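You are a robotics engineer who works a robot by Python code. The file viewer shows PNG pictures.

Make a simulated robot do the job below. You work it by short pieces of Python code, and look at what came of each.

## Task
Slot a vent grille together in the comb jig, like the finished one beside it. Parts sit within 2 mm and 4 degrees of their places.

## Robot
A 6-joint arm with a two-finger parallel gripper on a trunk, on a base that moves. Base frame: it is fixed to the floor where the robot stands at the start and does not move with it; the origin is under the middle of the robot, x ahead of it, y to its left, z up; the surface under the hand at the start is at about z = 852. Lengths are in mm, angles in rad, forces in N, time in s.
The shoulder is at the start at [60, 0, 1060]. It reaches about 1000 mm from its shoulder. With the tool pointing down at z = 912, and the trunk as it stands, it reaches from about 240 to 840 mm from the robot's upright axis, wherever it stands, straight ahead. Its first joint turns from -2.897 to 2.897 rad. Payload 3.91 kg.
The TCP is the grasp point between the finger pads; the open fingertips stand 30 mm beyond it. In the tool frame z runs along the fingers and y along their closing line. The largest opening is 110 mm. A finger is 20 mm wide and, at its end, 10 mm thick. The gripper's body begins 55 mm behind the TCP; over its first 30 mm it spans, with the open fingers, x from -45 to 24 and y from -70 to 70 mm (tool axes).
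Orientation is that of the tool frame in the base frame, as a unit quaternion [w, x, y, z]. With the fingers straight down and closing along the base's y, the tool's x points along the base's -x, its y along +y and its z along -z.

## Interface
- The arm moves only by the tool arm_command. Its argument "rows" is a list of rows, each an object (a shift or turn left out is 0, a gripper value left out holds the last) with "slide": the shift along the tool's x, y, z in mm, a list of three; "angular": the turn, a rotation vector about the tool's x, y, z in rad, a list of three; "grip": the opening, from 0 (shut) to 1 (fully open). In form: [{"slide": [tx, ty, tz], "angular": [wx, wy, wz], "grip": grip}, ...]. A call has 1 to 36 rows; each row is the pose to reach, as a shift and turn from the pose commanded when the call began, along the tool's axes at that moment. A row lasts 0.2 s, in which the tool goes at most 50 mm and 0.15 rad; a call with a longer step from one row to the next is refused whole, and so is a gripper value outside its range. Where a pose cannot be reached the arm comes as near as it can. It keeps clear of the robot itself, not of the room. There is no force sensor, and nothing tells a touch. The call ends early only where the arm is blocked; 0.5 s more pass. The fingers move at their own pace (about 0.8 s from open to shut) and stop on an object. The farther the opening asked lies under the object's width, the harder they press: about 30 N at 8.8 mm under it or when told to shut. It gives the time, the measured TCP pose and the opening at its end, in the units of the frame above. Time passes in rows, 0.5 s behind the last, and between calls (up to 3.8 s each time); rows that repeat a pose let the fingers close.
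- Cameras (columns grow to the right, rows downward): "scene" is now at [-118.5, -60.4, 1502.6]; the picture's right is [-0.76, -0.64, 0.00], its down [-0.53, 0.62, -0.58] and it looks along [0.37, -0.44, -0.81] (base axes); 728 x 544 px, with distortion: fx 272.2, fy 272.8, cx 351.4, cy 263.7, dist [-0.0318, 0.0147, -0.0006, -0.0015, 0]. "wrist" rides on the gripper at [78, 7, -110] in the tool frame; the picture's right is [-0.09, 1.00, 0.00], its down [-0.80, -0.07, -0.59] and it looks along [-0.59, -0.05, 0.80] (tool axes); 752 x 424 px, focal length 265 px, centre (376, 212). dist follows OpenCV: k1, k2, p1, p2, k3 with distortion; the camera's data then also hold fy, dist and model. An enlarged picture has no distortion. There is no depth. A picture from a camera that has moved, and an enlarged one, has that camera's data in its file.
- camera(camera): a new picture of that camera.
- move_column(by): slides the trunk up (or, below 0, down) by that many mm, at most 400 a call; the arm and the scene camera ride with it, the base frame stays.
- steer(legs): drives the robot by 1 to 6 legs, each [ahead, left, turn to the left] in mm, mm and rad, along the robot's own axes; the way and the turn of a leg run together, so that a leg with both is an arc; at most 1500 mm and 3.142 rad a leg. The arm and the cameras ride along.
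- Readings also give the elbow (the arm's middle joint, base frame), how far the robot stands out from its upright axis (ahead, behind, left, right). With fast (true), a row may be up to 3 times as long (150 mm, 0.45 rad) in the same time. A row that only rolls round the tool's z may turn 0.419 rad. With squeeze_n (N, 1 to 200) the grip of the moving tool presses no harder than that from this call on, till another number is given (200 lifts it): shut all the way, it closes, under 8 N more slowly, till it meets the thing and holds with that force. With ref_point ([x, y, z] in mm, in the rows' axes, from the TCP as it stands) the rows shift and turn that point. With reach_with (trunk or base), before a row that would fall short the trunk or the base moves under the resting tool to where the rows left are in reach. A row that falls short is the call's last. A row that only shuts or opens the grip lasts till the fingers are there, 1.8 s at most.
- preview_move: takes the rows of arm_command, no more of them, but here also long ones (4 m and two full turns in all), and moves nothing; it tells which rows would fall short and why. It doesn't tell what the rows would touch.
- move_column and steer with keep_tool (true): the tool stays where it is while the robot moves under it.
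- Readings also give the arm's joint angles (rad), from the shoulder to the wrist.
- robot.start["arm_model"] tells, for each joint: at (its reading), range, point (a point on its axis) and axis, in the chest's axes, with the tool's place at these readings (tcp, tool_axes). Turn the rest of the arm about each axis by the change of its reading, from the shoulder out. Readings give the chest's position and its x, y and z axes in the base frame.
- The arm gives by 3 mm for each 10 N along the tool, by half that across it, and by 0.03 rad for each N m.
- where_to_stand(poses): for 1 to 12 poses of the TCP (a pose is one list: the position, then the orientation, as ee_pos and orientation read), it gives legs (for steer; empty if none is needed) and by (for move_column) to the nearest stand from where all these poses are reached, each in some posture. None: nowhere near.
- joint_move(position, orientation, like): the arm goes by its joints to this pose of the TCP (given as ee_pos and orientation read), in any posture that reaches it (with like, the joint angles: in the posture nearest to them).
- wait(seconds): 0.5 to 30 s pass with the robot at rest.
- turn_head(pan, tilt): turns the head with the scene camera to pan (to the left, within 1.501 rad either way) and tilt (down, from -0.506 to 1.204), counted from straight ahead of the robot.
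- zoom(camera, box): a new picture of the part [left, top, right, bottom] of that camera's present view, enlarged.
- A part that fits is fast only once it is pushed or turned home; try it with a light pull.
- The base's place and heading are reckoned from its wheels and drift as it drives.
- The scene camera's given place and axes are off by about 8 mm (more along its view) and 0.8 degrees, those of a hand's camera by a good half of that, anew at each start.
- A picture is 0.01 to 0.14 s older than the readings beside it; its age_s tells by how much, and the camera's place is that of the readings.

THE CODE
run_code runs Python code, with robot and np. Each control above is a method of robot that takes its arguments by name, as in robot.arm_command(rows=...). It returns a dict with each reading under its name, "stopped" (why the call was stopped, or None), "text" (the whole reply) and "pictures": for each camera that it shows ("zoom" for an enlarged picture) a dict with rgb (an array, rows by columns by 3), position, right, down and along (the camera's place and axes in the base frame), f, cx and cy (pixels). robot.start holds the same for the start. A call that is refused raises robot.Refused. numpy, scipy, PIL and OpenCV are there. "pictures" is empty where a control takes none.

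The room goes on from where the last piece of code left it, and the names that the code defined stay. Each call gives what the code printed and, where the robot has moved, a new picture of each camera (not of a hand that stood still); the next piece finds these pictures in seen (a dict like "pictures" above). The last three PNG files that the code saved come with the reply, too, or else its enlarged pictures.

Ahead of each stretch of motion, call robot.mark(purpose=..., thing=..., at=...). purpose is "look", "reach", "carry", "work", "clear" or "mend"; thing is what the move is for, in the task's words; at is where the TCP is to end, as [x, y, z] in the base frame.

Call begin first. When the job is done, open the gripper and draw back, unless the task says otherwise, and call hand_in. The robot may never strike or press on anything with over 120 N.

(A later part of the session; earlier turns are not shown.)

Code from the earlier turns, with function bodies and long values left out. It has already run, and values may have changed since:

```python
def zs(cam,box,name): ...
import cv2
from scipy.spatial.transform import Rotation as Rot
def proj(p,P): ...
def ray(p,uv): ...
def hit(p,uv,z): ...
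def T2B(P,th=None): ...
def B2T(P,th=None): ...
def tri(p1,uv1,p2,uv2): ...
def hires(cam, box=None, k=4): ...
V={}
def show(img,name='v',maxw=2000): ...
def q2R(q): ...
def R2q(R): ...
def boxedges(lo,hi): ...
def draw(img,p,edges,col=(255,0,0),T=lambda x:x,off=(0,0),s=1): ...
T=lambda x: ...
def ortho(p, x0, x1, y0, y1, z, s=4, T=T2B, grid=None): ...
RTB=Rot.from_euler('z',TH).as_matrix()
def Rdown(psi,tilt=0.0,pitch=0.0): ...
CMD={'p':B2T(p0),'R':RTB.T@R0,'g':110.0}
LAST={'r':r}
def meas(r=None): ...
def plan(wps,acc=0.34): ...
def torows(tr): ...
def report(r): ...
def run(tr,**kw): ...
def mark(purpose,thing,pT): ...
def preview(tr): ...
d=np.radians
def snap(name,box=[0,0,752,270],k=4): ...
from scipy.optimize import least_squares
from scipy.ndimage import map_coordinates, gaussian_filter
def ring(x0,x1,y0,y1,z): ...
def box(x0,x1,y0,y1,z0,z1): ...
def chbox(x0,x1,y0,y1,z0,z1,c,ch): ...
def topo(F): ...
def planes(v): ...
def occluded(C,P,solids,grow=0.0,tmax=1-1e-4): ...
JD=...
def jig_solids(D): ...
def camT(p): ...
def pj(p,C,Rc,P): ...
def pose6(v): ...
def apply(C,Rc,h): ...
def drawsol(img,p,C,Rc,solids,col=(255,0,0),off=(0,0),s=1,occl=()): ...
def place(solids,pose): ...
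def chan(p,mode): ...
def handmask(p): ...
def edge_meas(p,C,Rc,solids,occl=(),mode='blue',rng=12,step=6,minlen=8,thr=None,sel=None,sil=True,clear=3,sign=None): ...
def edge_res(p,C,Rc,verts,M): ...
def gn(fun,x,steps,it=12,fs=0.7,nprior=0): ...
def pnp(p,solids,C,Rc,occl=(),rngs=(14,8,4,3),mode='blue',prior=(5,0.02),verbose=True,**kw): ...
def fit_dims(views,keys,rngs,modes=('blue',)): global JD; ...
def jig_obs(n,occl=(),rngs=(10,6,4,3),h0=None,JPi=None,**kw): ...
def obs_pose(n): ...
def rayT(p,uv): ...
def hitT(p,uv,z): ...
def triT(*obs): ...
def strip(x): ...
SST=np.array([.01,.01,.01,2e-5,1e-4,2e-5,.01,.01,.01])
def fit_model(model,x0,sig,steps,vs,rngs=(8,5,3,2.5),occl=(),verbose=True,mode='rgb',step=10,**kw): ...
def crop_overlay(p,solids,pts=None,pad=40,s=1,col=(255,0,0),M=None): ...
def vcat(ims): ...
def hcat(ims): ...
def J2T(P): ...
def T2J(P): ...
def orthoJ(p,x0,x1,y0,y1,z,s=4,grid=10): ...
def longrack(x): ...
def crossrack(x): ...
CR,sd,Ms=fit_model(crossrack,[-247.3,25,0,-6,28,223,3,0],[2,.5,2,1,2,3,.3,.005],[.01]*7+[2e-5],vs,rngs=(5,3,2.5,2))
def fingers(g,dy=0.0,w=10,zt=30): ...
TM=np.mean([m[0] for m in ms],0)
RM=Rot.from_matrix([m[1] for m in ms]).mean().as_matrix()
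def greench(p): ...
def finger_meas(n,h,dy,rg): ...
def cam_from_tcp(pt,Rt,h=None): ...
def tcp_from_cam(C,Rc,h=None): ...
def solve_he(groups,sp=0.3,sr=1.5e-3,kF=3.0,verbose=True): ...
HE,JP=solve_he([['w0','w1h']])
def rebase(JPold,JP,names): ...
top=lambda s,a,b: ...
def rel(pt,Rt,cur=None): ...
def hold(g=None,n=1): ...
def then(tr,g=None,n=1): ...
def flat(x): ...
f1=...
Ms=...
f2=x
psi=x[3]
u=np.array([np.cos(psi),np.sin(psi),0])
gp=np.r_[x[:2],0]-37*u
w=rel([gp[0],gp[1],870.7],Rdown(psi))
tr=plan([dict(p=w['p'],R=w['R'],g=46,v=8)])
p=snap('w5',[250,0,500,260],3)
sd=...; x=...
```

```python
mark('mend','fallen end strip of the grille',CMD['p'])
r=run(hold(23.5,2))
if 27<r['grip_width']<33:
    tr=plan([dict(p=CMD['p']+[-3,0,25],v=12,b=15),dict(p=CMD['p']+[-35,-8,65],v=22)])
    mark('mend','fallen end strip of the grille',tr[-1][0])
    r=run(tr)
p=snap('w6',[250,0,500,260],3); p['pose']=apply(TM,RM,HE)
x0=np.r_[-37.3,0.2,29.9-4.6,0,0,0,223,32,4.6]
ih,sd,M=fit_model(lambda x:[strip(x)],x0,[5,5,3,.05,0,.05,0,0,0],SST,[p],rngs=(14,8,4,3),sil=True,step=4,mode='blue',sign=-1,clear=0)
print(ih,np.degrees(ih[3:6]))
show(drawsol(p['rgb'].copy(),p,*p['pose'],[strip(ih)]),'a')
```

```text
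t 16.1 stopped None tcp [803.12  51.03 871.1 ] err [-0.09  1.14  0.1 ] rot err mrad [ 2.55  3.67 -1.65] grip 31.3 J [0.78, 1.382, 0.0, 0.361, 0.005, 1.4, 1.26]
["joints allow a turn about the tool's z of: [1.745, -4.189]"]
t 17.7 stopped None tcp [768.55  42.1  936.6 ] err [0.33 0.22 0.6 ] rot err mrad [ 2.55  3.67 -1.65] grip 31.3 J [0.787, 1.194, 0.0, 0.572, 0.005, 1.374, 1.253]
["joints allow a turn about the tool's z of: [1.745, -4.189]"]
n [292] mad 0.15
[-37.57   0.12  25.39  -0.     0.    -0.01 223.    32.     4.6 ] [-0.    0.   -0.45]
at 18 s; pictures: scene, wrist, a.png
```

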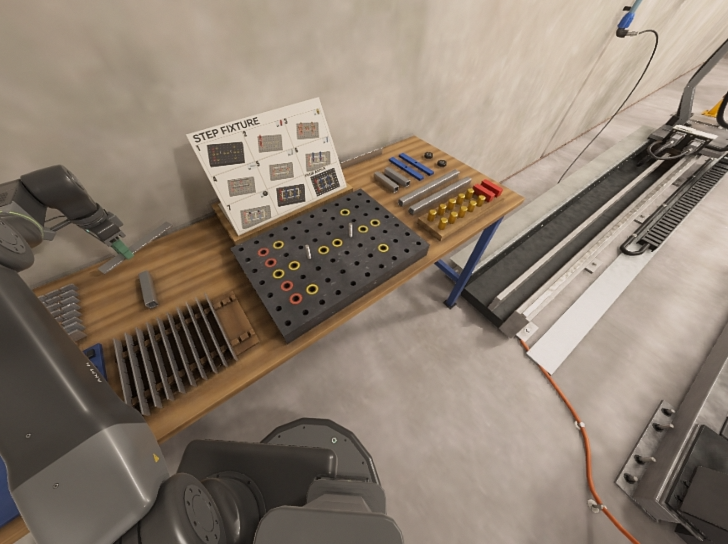

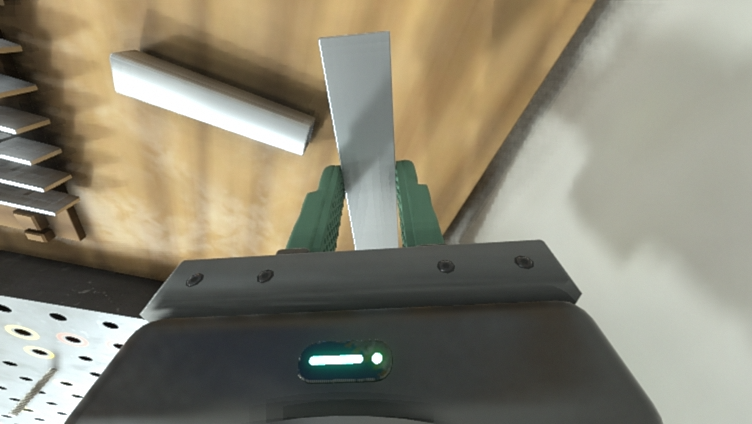

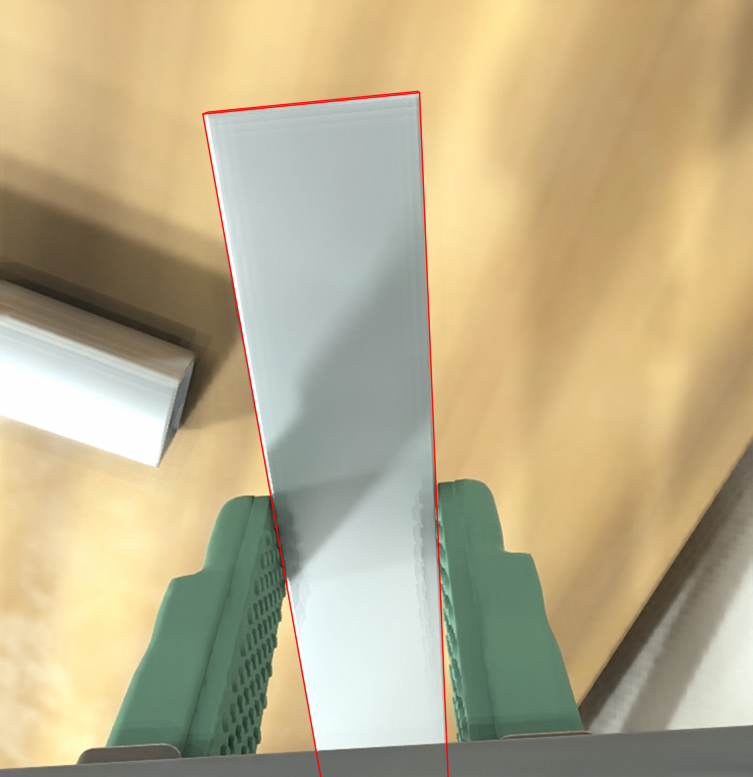

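```python
AM=robot.start['arm_model']
def fk(q,allf=False):
    Rr=np.eye(3); t=np.zeros(3); Fs=[]
    for i in range(7):
        ax=np.array(AM['axis'][i]); pt=np.array(AM['point'][i])
        if np.linalg.norm(ax)>0:
            Ri=Rot.from_rotvec(ax/np.linalg.norm(ax)*(q[i]-AM['at'][i])).as_matrix()
            t=t+Rr@(pt-Ri@pt); Rr=Rr@Ri
        Fs.append((Rr.copy(),t.copy()))
    p=Rr@np.array(AM['tcp'])+t; R=Rr@np.array(AM['tool_axes']).T
    return (p,R,Fs) if allf else (p,R)
def chestT():
    r=LAST['r']; return B2T(np.array(r['chest position'],float)), RTB.T@np.array(r['chest axes']).T
def ik(pt,Rt,q0,ch=None):
    c,Rc=ch or chestT(); idx=[0,1,3,4,5,6]
    def fun(y):
        q=np.zeros(7); q[idx]=y; p,R=fk(q)
        return np.r_[c+Rc@p-pt,300*Rot.from_matrix(Rc@R@Rt.T).as_rotvec()]
    s=least_squares(fun,np.array(q0)[idx]); q=np.zeros(7); q[idx]=s.x
    return q,np.abs(s.fun).max()
def links(q,ch=None):
    c,Rc=ch or chestT(); p,R,Fs=fk(q,True)
    W=lambda i,x:c+Rc@(Fs[i][0]@np.array(x)+Fs[i][1])
    return dict(elbow=W(1,AM['point'][3]),fore0=W(3,AM['point'][4]),foreEnd=W(4,[432.8,-8.5,270.4]),wrist=W(4,AM['point'][5]),flange=W(5,AM['point'][6]),tcp=c+Rc@p)
q=LAST['r']['joint angles']; print(links(q)['tcp'],meas()[0])
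for tilt in (0,30,60):
    Rt=Rdown(-0.012,d(tilt)); tip=np.array([450,-213,900.]); pt=tip-30*Rt[:,2]
    q,e=ik(pt,Rt,q); print(tilt,q,e); print({k:v.round() for k,v in links(q).items()})
```

```text
[768.75  42.92 938.56] [768.55  42.1  936.6 ]
0 [ 1.3   0.72  0.    1.59  0.    0.83 -0.42] 1.7053025658242404e-13
{'elbow': array([ 266.,  -57., 1415.]), 'fore0': array([ 313.,  -79., 1300.]), 'foreEnd': array([ 477., -154., 1135.]), 'wrist': array([ 450., -213., 1135.]), 'flange': array([ 450., -213., 1065.]), 'tcp': array([ 450., -213.,  930.])}
30 [ 1.12  0.73  0.    1.89 -0.97  0.63  0.6 ] 4.547473508864641e-13
{'elbow': array([ 283.,  -15., 1413.]), 'fore0': array([ 297.,  -19., 1289.]), 'foreEnd': array([ 415.,  -49., 1077.]), 'wrist': array([ 451.,  -96., 1104.]), 'flange': array([ 451., -131., 1043.]), 'tcp': array([ 450., -198.,  926.])}
60 [ 1.    0.91  0.    1.97 -1.54  1.04  1.28] 4.547473508864641e-13
{'elbow': array([ 348.,    6., 1362.]), 'fore0': array([ 329.,    9., 1238.]), 'foreEnd': array([ 390.,    1., 1001.]), 'wrist': array([ 453.,  -10., 1018.]), 'flange': array([452., -70., 983.]), 'tcp': array([ 450., -187.,  915.])}
at 18 s; pictures: none, as the robot has not moved
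```

```python
w=rel([413,-215,932],Rdown(-0.012))
tr=plan([dict(p=[560,-90,975],R=Rdown(d(-25)),v=40,b=100),dict(p=w['p']+[0,5,20],R=w['R'],v=40,b=20),dict(p=w['p'],v=15)])
preview(tr)
mark('mend','fallen end strip of the grille',w['p'])
r=run(tr)
p=snap('w7',[130,0,630,260],3); p['pose']=cam_from_tcp(*p['tcp'])
pt,Rt=p['tcp']
show(drawsol(p['rgb'].copy(),p,*p['pose'],[strip(ih)@Rt.T+pt,box(277,627,-211.5,-700,841,889.5)]+crossrack(CR)),'a')
```

```text
15 rows; every row is in reach
t 21.7 stopped None tcp [ 412.59 -215.48  933.  ] err [-0.08 -0.26  1.6 ] rot err mrad [-3.16  5.64 -5.69] grip 31.3 J [1.337, 0.674, 0.0, 1.681, -0.002, 0.785, -0.452]
["joints allow a turn about the tool's z of: [3.491, -2.443]"]
at 22 s; pictures: scene, wrist, a.png
```

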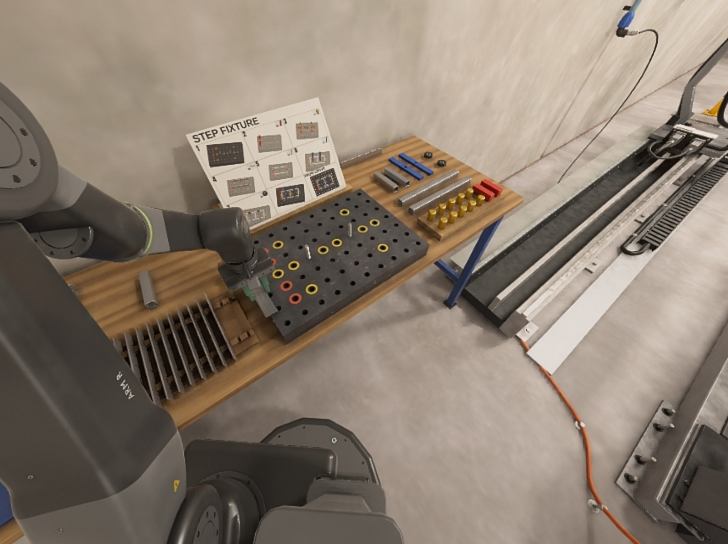

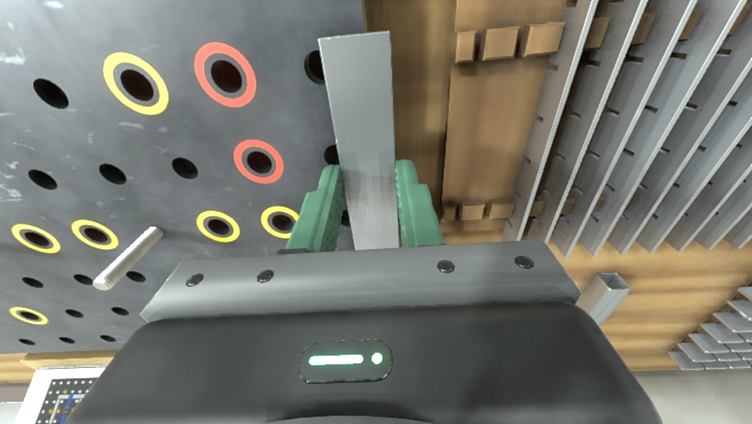

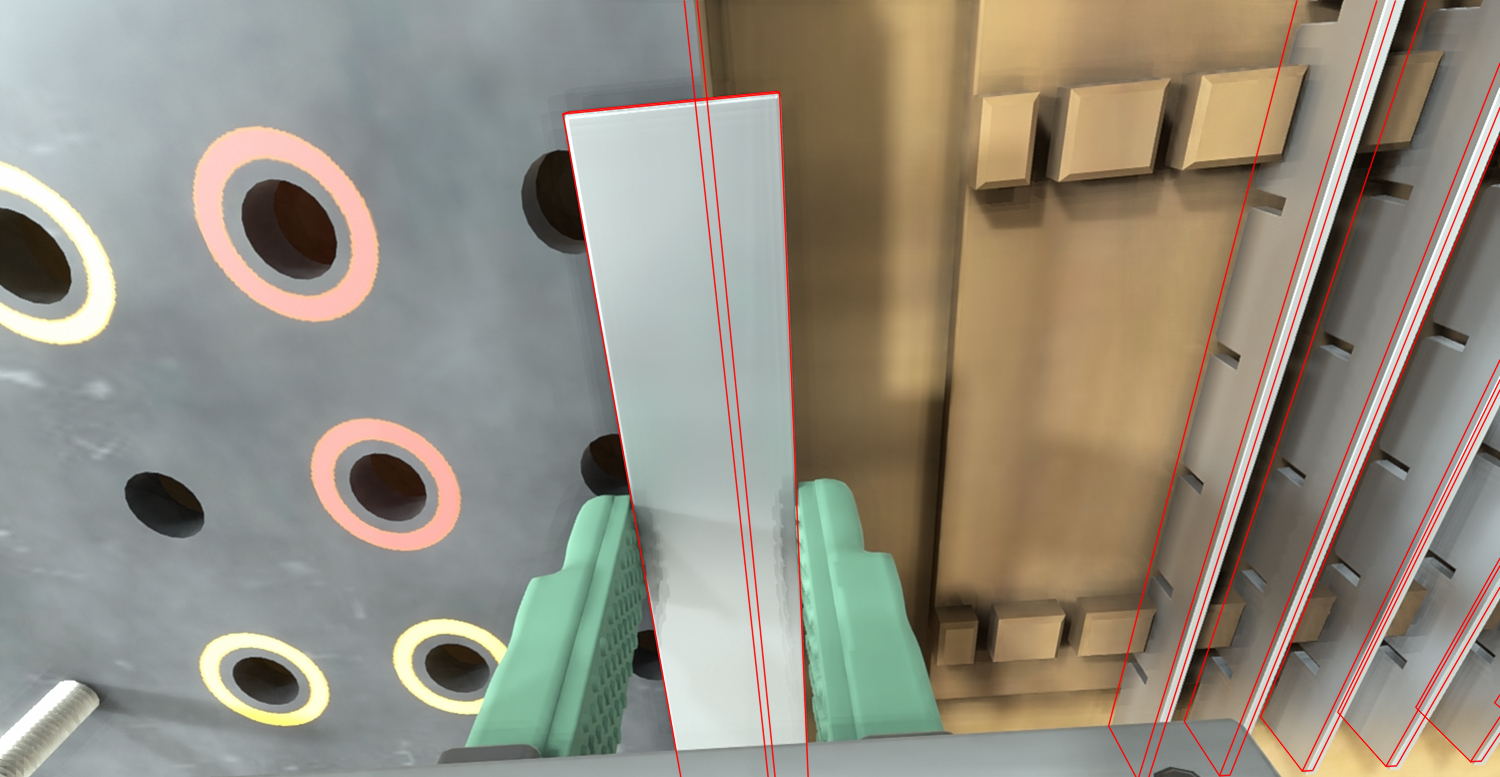

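```python
def orthoT(p,x0,x1,y0,y1,z,s=4,grid=10):
    xs=x1-(np.arange(int((x1-x0)*s))+0.5)/s; ys=y1-(np.arange(int((y1-y0)*s))+0.5)/s
    X,Y=np.meshgrid(xs,ys,indexing='ij')
    uv=pj(p,*p['pose'],np.stack([X,Y,0*X+z],-1)).astype(np.float32)
    img=cv2.remap(p['rgb'],uv[...,0],uv[...,1],cv2.INTER_CUBIC); raw=img.copy()
    for x in np.arange(np.ceil(x0/grid)*grid,x1,grid):
        r=int(round((x1-x)*s-0.5)); cv2.line(img,(0,r),(14,r),(255,0,0),1); cv2.putText(img,'%g'%x,(16,r+4),0,0.4,(255,0,0),1,cv2.LINE_AA)
    for y in np.arange(np.ceil(y0/grid)*grid,y1,grid):
        c=int(round((y1-y)*s-0.5)); cv2.line(img,(c,0),(c,14),(255,0,0),1); cv2.putText(img,'%g'%y,(c-12,28),0,0.4,(255,0,0),1,cv2.LINE_AA)
    return img,raw
p=V['w7']; img,raw=orthoT(p,315,490,-350,-190,890,6); show(img,'a')
g=raw.mean(2); n,lab,st,cen=cv2.connectedComponentsWithStats((g<70).astype(np.uint8))
H=[]
for i in range(1,n):
    if 5000<st[i,4]<9000 and abs(st[i,2]-st[i,3])<8: H.append((490-(cen[i][1]+.5)/6,-190-(cen[i][0]+.5)/6)); print(H[-1],st[i,2:4]/6)
for x in (322,326,330,334):
    row=raw[int((490-x)*6)].astype(float); c=row[:,2]-row[:,0]; i=np.argmax(np.diff(gaussian_filter(c,1))[60:180])+60
    print('edge',x,-190-(i+1)/6)
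print(p['pose'][0])
```

```text
(np.float64(452.14367243756703), np.float64(-287.5349701240999)) [15.83 15.5 ]
(np.float64(451.7114510754317), np.float64(-338.03905382207415)) [16.   15.67]
(np.float64(401.8527267424905), np.float64(-286.8230290658112)) [16.   15.83]
(np.float64(401.3543966547192), np.float64(-337.3736798088411)) [16.   15.83]
(np.float64(351.45938967136146), np.float64(-286.13467136150234)) [16.17 15.83]
edge 322 -200.16666666666666
edge 326 -216.66666666666666
edge 330 -210.0
edge 334 -210.0
[ 332.6  -203.1  1046.75]
at 22 s; pictures: a.png
```

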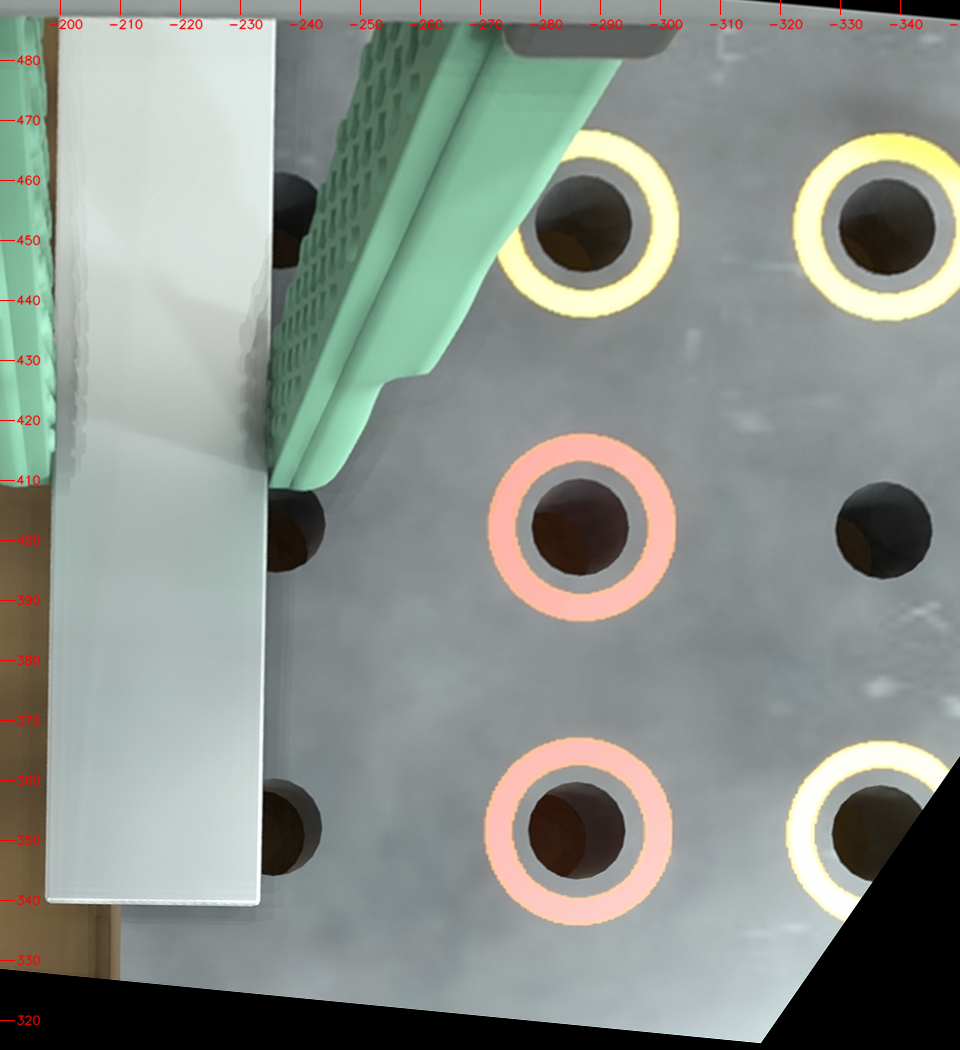

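```python
yawP=-0.0125; Rp=Rot.from_euler('z',yawP).as_matrix(); E0=np.array([450,-211.45,891.2])
ct=E0+Rp@[0,-3.7,0]
Rt=Rdown(yawP); pt=ct-Rt@np.array([ih[0],ih[1],30.0])+[0,0,0.3]
w=rel(pt,Rt)
tr=plan([dict(p=w['p'],R=w['R'],v=5)])
tr=then(then(tr,n=1),46,n=2)
mark('mend','fallen end strip of the grille',w['p'])
r=run(tr)
def pinch_pose(far,beta=d(25),D=18.9,lift=3.9,back=0):
    Rt=Rdown(yawP,np.pi/2-beta); e=-Rt[:,2]; n=-Rt[:,1] if Rt[2,1]<0 else Rt[:,1]
    return far+(D+back+30)*e+lift*n,Rt
far=E0+Rp@[0,-19.7,0]
pt,Rt=pinch_pose(far,back=28)
w=rel(pt,Rt); print(pt)
tr=plan([dict(p=CMD['p']+[0,0,30],v=14,b=16),dict(p=[440,-175,958],R=Rdown(yawP,d(38)),g=42,v=30,b=30),dict(p=w['p'],R=w['R'],v=25)])
for P,R,g in tr:
    tips=[P+R@[0,s*(g/2+o),30] for s in (-1,1) for o in (0,10)]; body=P+R@[0,57,-55]
    print(P,'tips',np.array(tips)[:,1:].round().tolist(),'body',body[1:].round())
preview(tr)
```

```text
t 23.4 stopped None tcp [ 412.66 -213.84  921.5 ] err [0.2 0.7 1.6] rot err mrad [ 1.   -3.46  2.37] grip 46.1 J [1.337, 0.695, 0.0, 1.689, 0.01, 0.75, -0.469]
["joints allow a turn about the tool's z of: [3.491, -2.443]"]
[ 450.6  -163.11  927.23]
[ 412.46 -214.54  927.3 ] tips [[-237.0, 897.0], [-247.0, 897.0], [-191.0, 897.0], [-181.0, 897.0]] body [-158.  982.]
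[ 412.88 -213.94  941.05] tips [[-237.0, 911.0], [-247.0, 911.0], [-191.0, 911.0], [-181.0, 911.0]] body [-157.  996.]
[ 414.71 -211.31  947.78] tips [[-236.0, 919.0], [-246.0, 919.0], [-190.0, 917.0], [-180.0, 916.0]] body [-152. 1000.]
[ 417.9  -206.72  951.36] tips [[-233.0, 925.0], [-243.0, 926.0], [-188.0, 919.0], [-178.0, 917.0]] body [-143.  999.]
[ 421.65 -201.34  952.6 ] tips [[-230.0, 928.0], [-239.0, 930.0], [-186.0, 918.0], [-176.0, 916.0]] body [-134.  994.]
[ 425.4  -195.96  953.71] tips [[-226.0, 932.0], [-236.0, 935.0], [-184.0, 918.0], [-175.0, 915.0]] body [-125.  989.]
[ 429.12 -190.62  954.71] tips [[-222.0, 936.0], [-232.0, 939.0], [-182.0, 919.0], [-173.0, 915.0]] body [-117.  983.]
[ 432.63 -185.69  954.81] tips [[-219.0, 939.0], [-228.0, 943.0], [-181.0, 918.0], [-172.0, 913.0]] body [-109.  976.]
[ 435.87 -181.24  953.8 ] tips [[-216.0, 940.0], [-224.0, 946.0], [-180.0, 917.0], [-172.0, 911.0]] body [-103.  968.]
[ 438.74 -177.43  951.78] tips [[-213.0, 941.0], [-221.0, 948.0], [-179.0, 915.0], [-172.0, 909.0]] body [-99. 960.]
[ 441.02 -174.49  949.21] tips [[-210.0, 941.0], [-218.0, 948.0], [-179.0, 913.0], [-172.0, 906.0]] body [-95. 951.]
[ 443.13 -171.89  945.87] tips [[-208.0, 941.0], [-215.0, 948.0], [-179.0, 910.0], [-173.0, 903.0]] body [-93. 942.]
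[ 445.05 -169.62  941.76] tips [[-206.0, 939.0], [-212.0, 947.0], [-180.0, 907.0], [-174.0, 899.0]] body [-91. 932.]
[ 446.79 -167.7   936.88] tips [[-204.0, 937.0], [-210.0, 946.0], [-181.0, 903.0], [-175.0, 894.0]] body [-90. 921.]
[ 448.45 -165.9   931.7 ] tips [[-202.0, 935.0], [-207.0, 944.0], [-181.0, 899.0], [-176.0, 890.0]] body [-90. 910.]
[ 449.9  -164.35  927.2 ] tips [[-201.0, 933.0], [-205.0, 942.0], [-182.0, 895.0], [-178.0, 886.0]] body [-90. 900.]
[ 450.4  -163.8   925.63] tips [[-200.0, 932.0], [-204.0, 941.0], [-182.0, 894.0], [-178.0, 885.0]] body [-90. 897.]
17 rows; every row is in reach
at 23 s; pictures: scene, wrist
```

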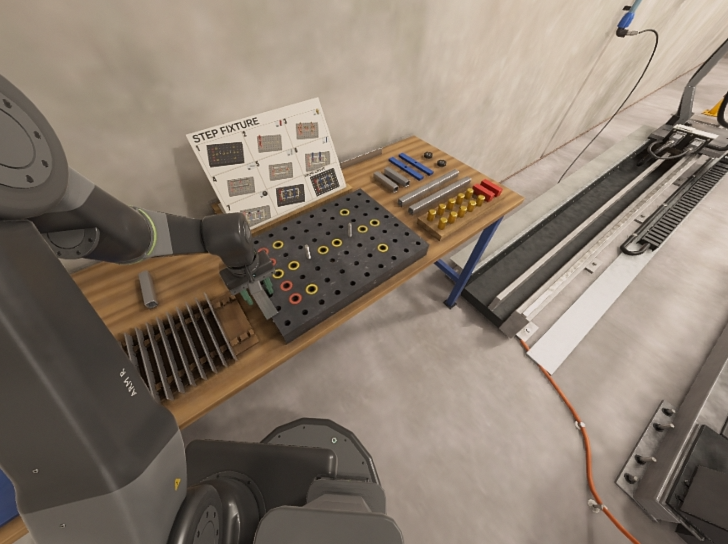

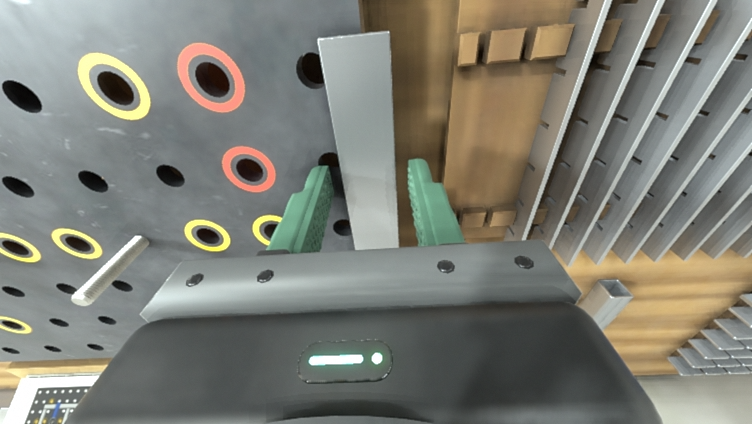

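```python
p=snap('w8',[250,0,500,260],3); p['pose']=cam_from_tcp(*p['tcp'])
f3,sd,M=fit_model(lambda x:[strip(x)],[450,-214.5,891.2,yawP,0,0,223,32,4.6],[5,5,0.5,.05,0,0,0,0,0],SST,[p],rngs=(12,8,4,3),sil=True,step=4)
print(f3,np.degrees(f3[3]))
img,raw=orthoT(p,320,360,-240,-190,891.2,12); show(img,'a')
for x in (330,333,336):
    row=raw[int((360-x)*12)].astype(float); c=row[:,2]-row[:,0]; i=np.argmax(np.diff(gaussian_filter(c,1.5))[120:360])+120
    print('edge',x,-190-(i+1)/12)
far=np.array([f3[0],f3[1]-16,891.2])
pt,Rt=pinch_pose(far)
w=rel(pt+[0,20,3],Rt)
tr=plan([dict(p=CMD['p']+[0,0,30],v=14,b=16),dict(p=[440,-172,956],R=Rdown(yawP,d(40)),g=42,v=30,b=30),dict(p=w['p'],R=w['R'],v=25)])
print(min((P+R@[0,g/2,30])[1] for P,R,g in tr[8:]))
mark('mend','fallen end strip of the grille',w['p'])
r=run(tr)
p=snap('w9',[190,0,566,260],3); p['pose']=cam_from_tcp(*p['tcp'])
show(drawsol(p['rgb'].copy(),p,*p['pose'],[strip(f3),box(277,627,-211.5,-700,841,891.2)]),'b')
```

```text
n [363] mad 0.12
[ 450.55 -213.88  891.5    -0.      0.      0.    223.     32.      4.6 ] -0.2616823499340867
edge 330 -210.0
edge 333 -210.0
edge 336 -210.0
-186.25523906484713
t 27.2 stopped None tcp [ 452.3  -167.07  917.6 ] err [1.41 0.84 0.8 ] rot err mrad [-2.49  2.14  4.02] grip 42.2 J [0.923, 0.946, 0.0, 1.972, -1.508, 1.141, 1.325]
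["joints allow a turn about the tool's z of: [1.571, -4.189]"]
at 27 s; pictures: scene, wrist, a.png, b.png
```

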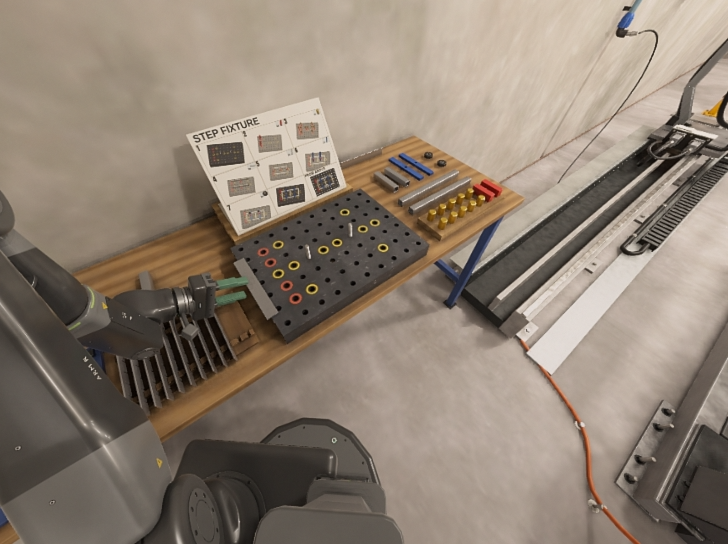

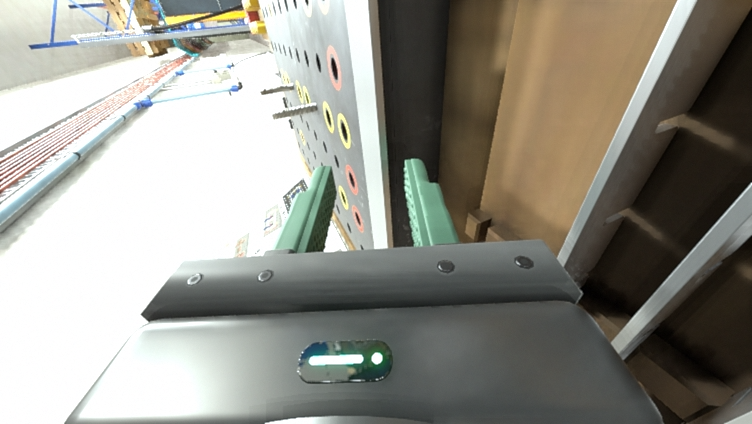

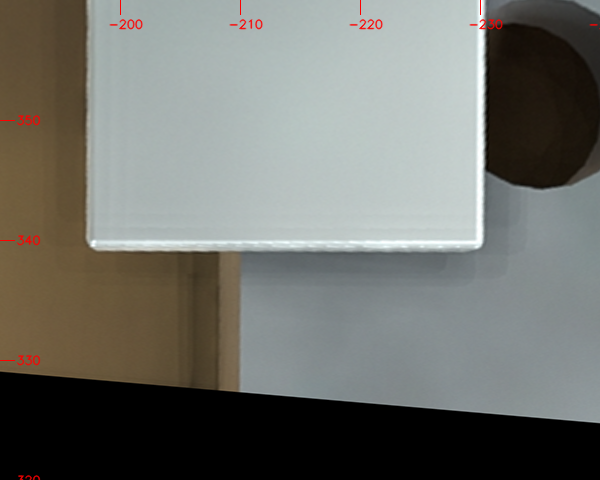

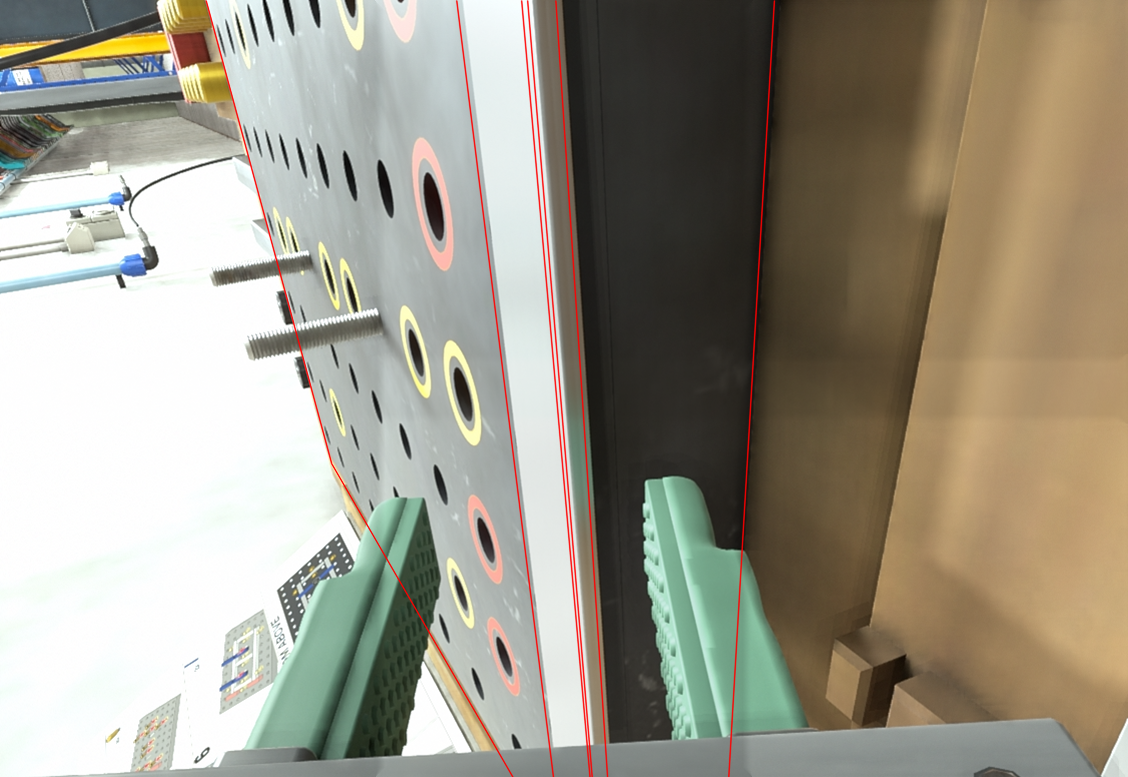

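```python
p=V['w9']
f4,sd,M=fit_model(lambda x:[strip(x)],f3+[0,0,-0.8,0,0,0,0,0,0.2],[0,0.7,2,.01,0,0.02,0,0,0],SST,[p],rngs=(10,6,3),sil=True,step=4,mode='lum')
print(f4,np.degrees(f4[3:6]))
far=np.array([f3[0],f4[1]-16,f4[2]])
pt,Rt=pinch_pose(far,D=18.0,lift=3.7)
Rt=Rot.from_euler('ZYX',[f4[3]-yawP,f4[5],0]).as_matrix()@Rt
w=rel(pt,Rt)
tr=plan([dict(p=w['p'],R=w['R'],v=7)])
mark('mend','fallen end strip of the grille',w['p'])
r=run(tr)
p=snap('w10',[280,0,468,260],4); p['pose']=cam_from_tcp(*p['tcp'])
print('tcp-target',p['tcp'][0]-pt)
show(drawsol(p['rgb'].copy(),p,*p['pose'],[strip(f4)]),'b')
```

```text
n [359] mad 0.04
[ 450.55 -215.78  889.49    0.      0.     -0.    223.     32.      4.8 ] [ 0.07  0.   -0.09]
t 28.3 stopped None tcp [ 449.94 -190.06  913.2 ] err [0.27 0.62 0.87] rot err mrad [ 2.99  1.28 -2.26] grip 42.2 J [0.993, 0.953, 0.0, 1.974, -1.585, 1.115, 1.335]
["joints allow a turn about the tool's z of: [1.571, -4.363]"]
tcp-target [-1.14 -0.21  0.07]
at 28 s; pictures: scene, wrist, b.png
```

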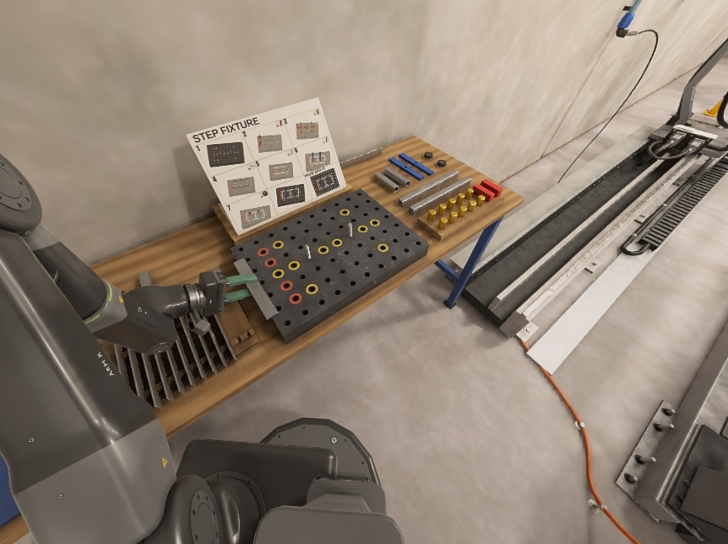

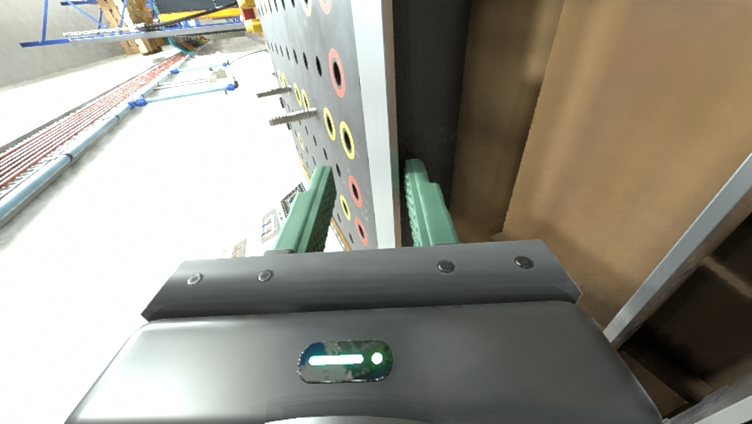

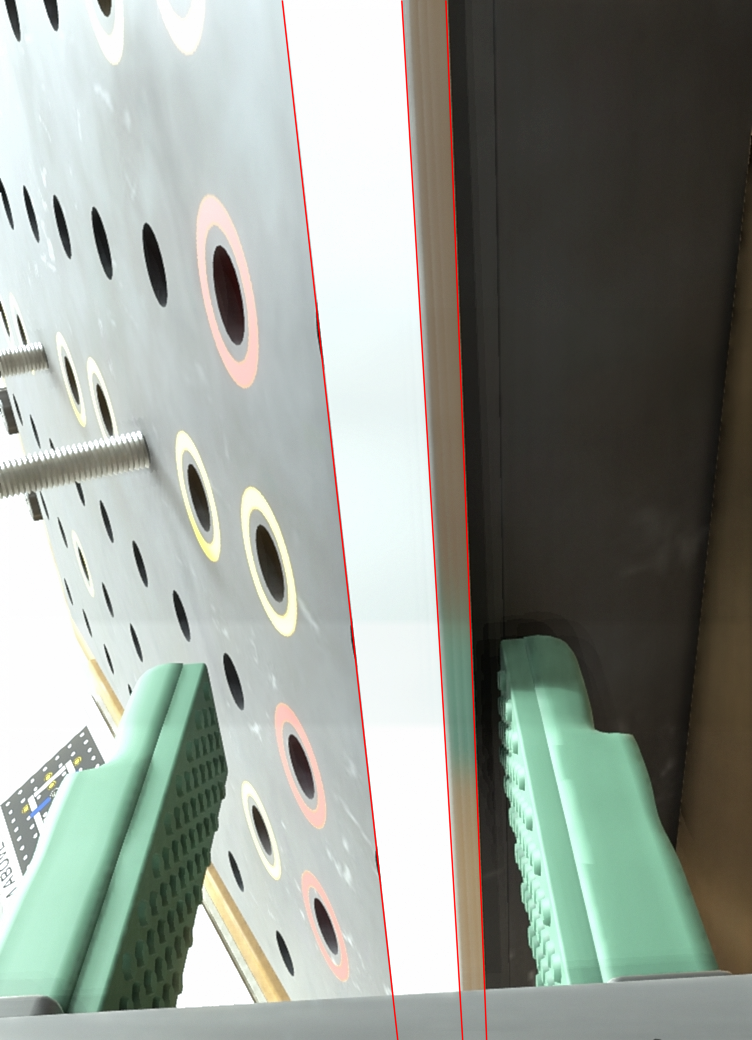

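```python
p=V['w10']; C7=V['w7']['pose'][0]; sc=(C7[2]-891.4)/(C7[2]-890)
o=np.array([C7[0]+(401.85-C7[0])*sc,C7[1]+(-286.82-C7[1])*sc,891.4])
G=lambda i,j:o+Rp@[50*i,-50*j,0]
pts=np.array([G(0,0),G(1,0),G(1,1),G(2,0),G(3,0),G(0,1)]); uv=np.array([(228,292),(269,562),(198,497),(301,766),(325,926),(154,264)])
C,Rc=p['pose']
s=least_squares(lambda x:np.r_[(pj(p,C+x[:3],Rot.from_rotvec(x[3:]).as_matrix()@Rc,pts)-uv).ravel(),x[3:]/0.002],np.zeros(6)); print(s.x[:3],s.x[3:]*1e3,s.fun)
ptt,Rtt=tcp_from_cam(C+s.x[:3],Rot.from_rotvec(s.x[3:]).as_matrix()@Rc)
for g in (42,35,28,20,5): print(g,ptt+Rtt@[0,g/2,30]-E0)
```

```text
[ 0.93 -0.99  1.35] [ 0.32 -0.32 -2.36] [ 0.07  1.35  0.31  0.39 -0.02 -0.8  -0.45  0.17  0.03 -0.13 -0.   -1.37  0.16 -0.16 -1.18]
42 [ 0.58  2.09 -8.47]
35 [ 0.56  0.6  -5.31]
28 [ 0.54 -0.9  -2.15]
20 [ 0.52 -2.61  1.47]
5 [ 0.47 -5.82  8.25]
at 28 s; pictures: none, as the robot has not moved
```

```python
pb=CMD['p']-2.3*CMD['R'][:,2]
tr=[(pb,CMD['R'].copy(),42.)]
tr=then(tr,n=1)+[(pb,CMD['R'].copy(),g) for g in (32,22,12,0.8,0.8)]
mark('mend','fallen end strip of the grille',pb)
r=run(tr)
p=snap('w11',[280,0,468,260],4); p['pose']=apply(TM,RM,HE)
show(drawsol(p['rgb'].copy(),p,*p['pose'],[box(-111.5,111.5,-2.4,2.4,18,50)]),'b')
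q=hires('scene',[190,240,310,330],6); show(q['rgb'],'a')
```

```text
t 30.8 stopped None tcp [ 450.16 -188.55  914.4 ] err [0.5  0.05 1.09] rot err mrad [ 0.48  0.12 -2.53] grip 4.5 J [0.988, 0.953, 0.0, 1.974, -1.585, 1.122, 1.339]
["joints allow a turn about the tool's z of: [1.571, -4.189]"]
at 31 s; pictures: scene, wrist, b.png, a.png
```

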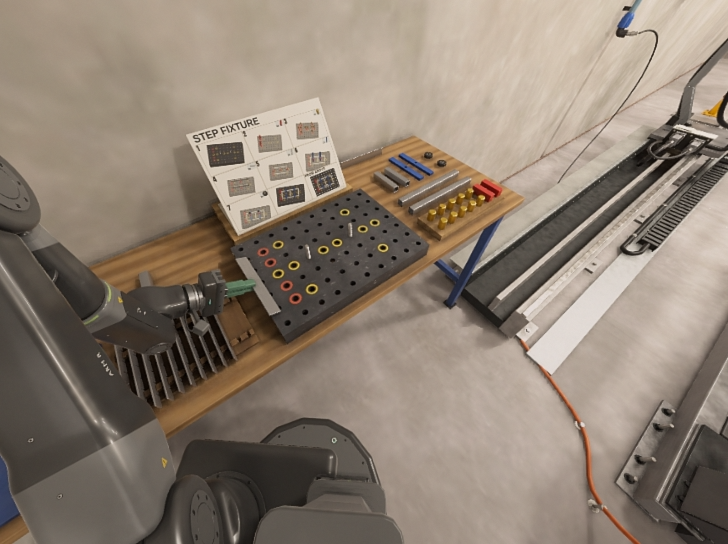

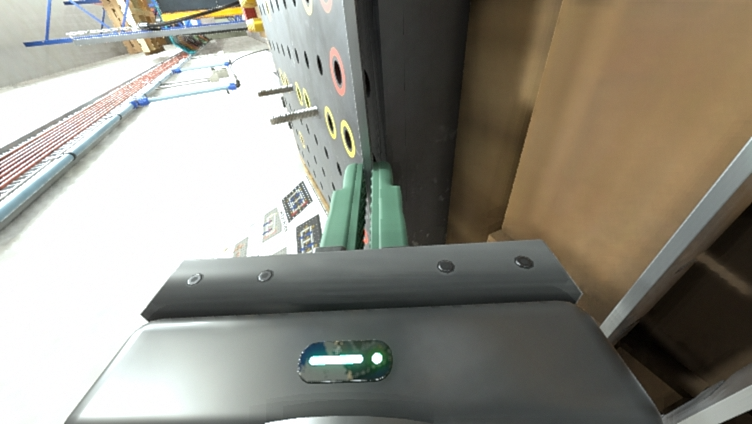

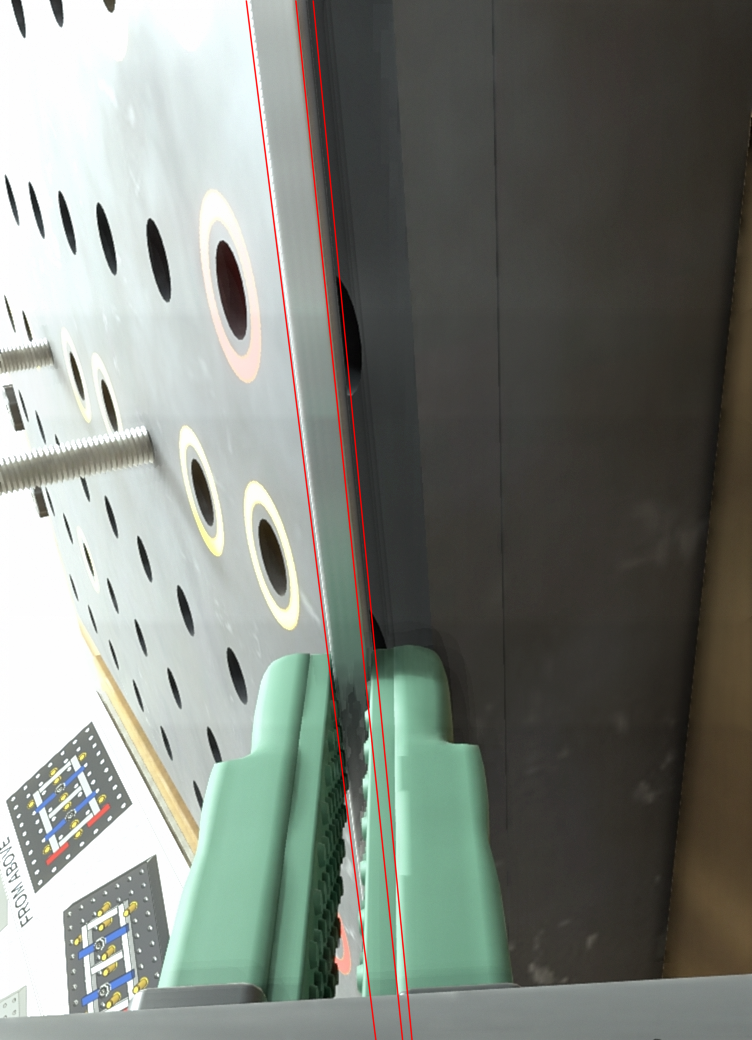

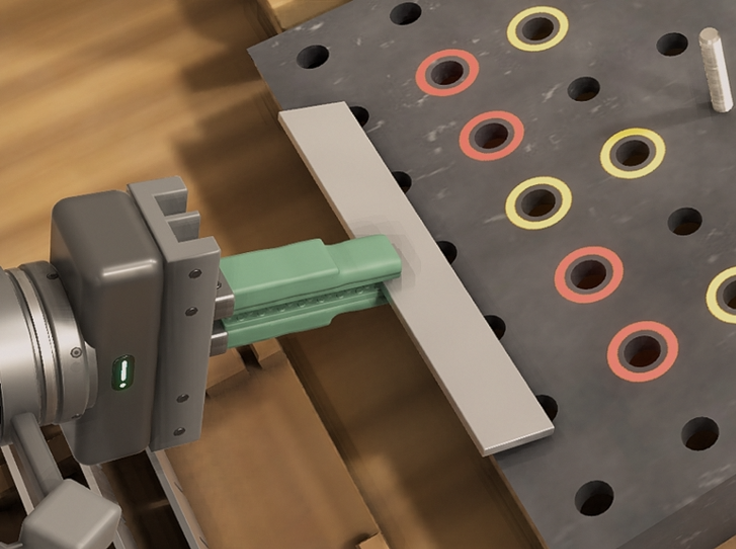

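```python
def RJ(): return pose6(JP)[1]
def toolJ(pJ,psi,tilt=0,pitch=0): return J2T(pJ),RJ()@Rdown(psi,tilt,pitch)
BIAS=np.array([0.1,0.5,0.7])     # mean of (reading - command)
def cmdfor(pt,Rt): return dict(p=np.array(pt)-BIAS,R=Rt)
YE=178.42
pt,Rt=toolJ([0,-YE,52+15],0)
w=cmdfor(pt,Rt)
tr=hold(0,1)+[(P,R,0) for P,R,g in plan([dict(p=CMD['p']+[0,12,30],v=14,b=20),dict(p=[440,-40,975],R=Rdown(yawP,d(22)),v=40,b=60),dict(p=w['p']+[0,-10,30],R=w['R'],v=40,b=25),dict(p=w['p'],v=12)])]
print(np.array([np.r_[(P+R@[0,0,52])[1:],(P+R@[0,57,-55])[1:]] for P,R,g in tr]).round().T)
preview(tr)
mark('carry','end strip of the grille',w['p'])
r=run(tr)
p=snap('w12',[100,0,752,250],4); p['pose']=cam_from_tcp(*p['tcp'])
show(drawsol(p['rgb'].copy(),p,*p['pose'],place(jig_solids(JD),JP)),'a',1990)
```

```text
[[-236. -233. -227. -216. -198. -173. -147. -119.  -88.  -50.   -6.   37.   80.  122.  161.  183.  192.  198.  200.]
 [ 891.  898.  910.  919.  921.  921.  921.  922.  923.  923.  920.  914.  909.  904.  900.  893.  884.  874.  867.]
 [-115. -112. -106.  -95.  -77.  -54.  -31.   -9.   15.   44.   80.  117.  154.  190.  223.  241.  249.  254.  257.]
 [ 885.  892.  905.  918.  930.  944.  959.  973.  987.  998. 1005. 1005. 1005. 1005. 1004.  999.  991.  981.  974.]]
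19 rows; every row is in reach
t 35.7 stopped None tcp [421.52 199.9  919.8 ] err [0.48 0.17 0.81] rot err mrad [-1.3  -0.25 -0.36] grip 4.4 J [0.328, 0.637, 0.0, 1.817, -0.002, 0.688, 0.552]
["joints allow a turn about the tool's z of: [2.443, -3.491]"]
at 36 s; pictures: scene, wrist, a.png
```

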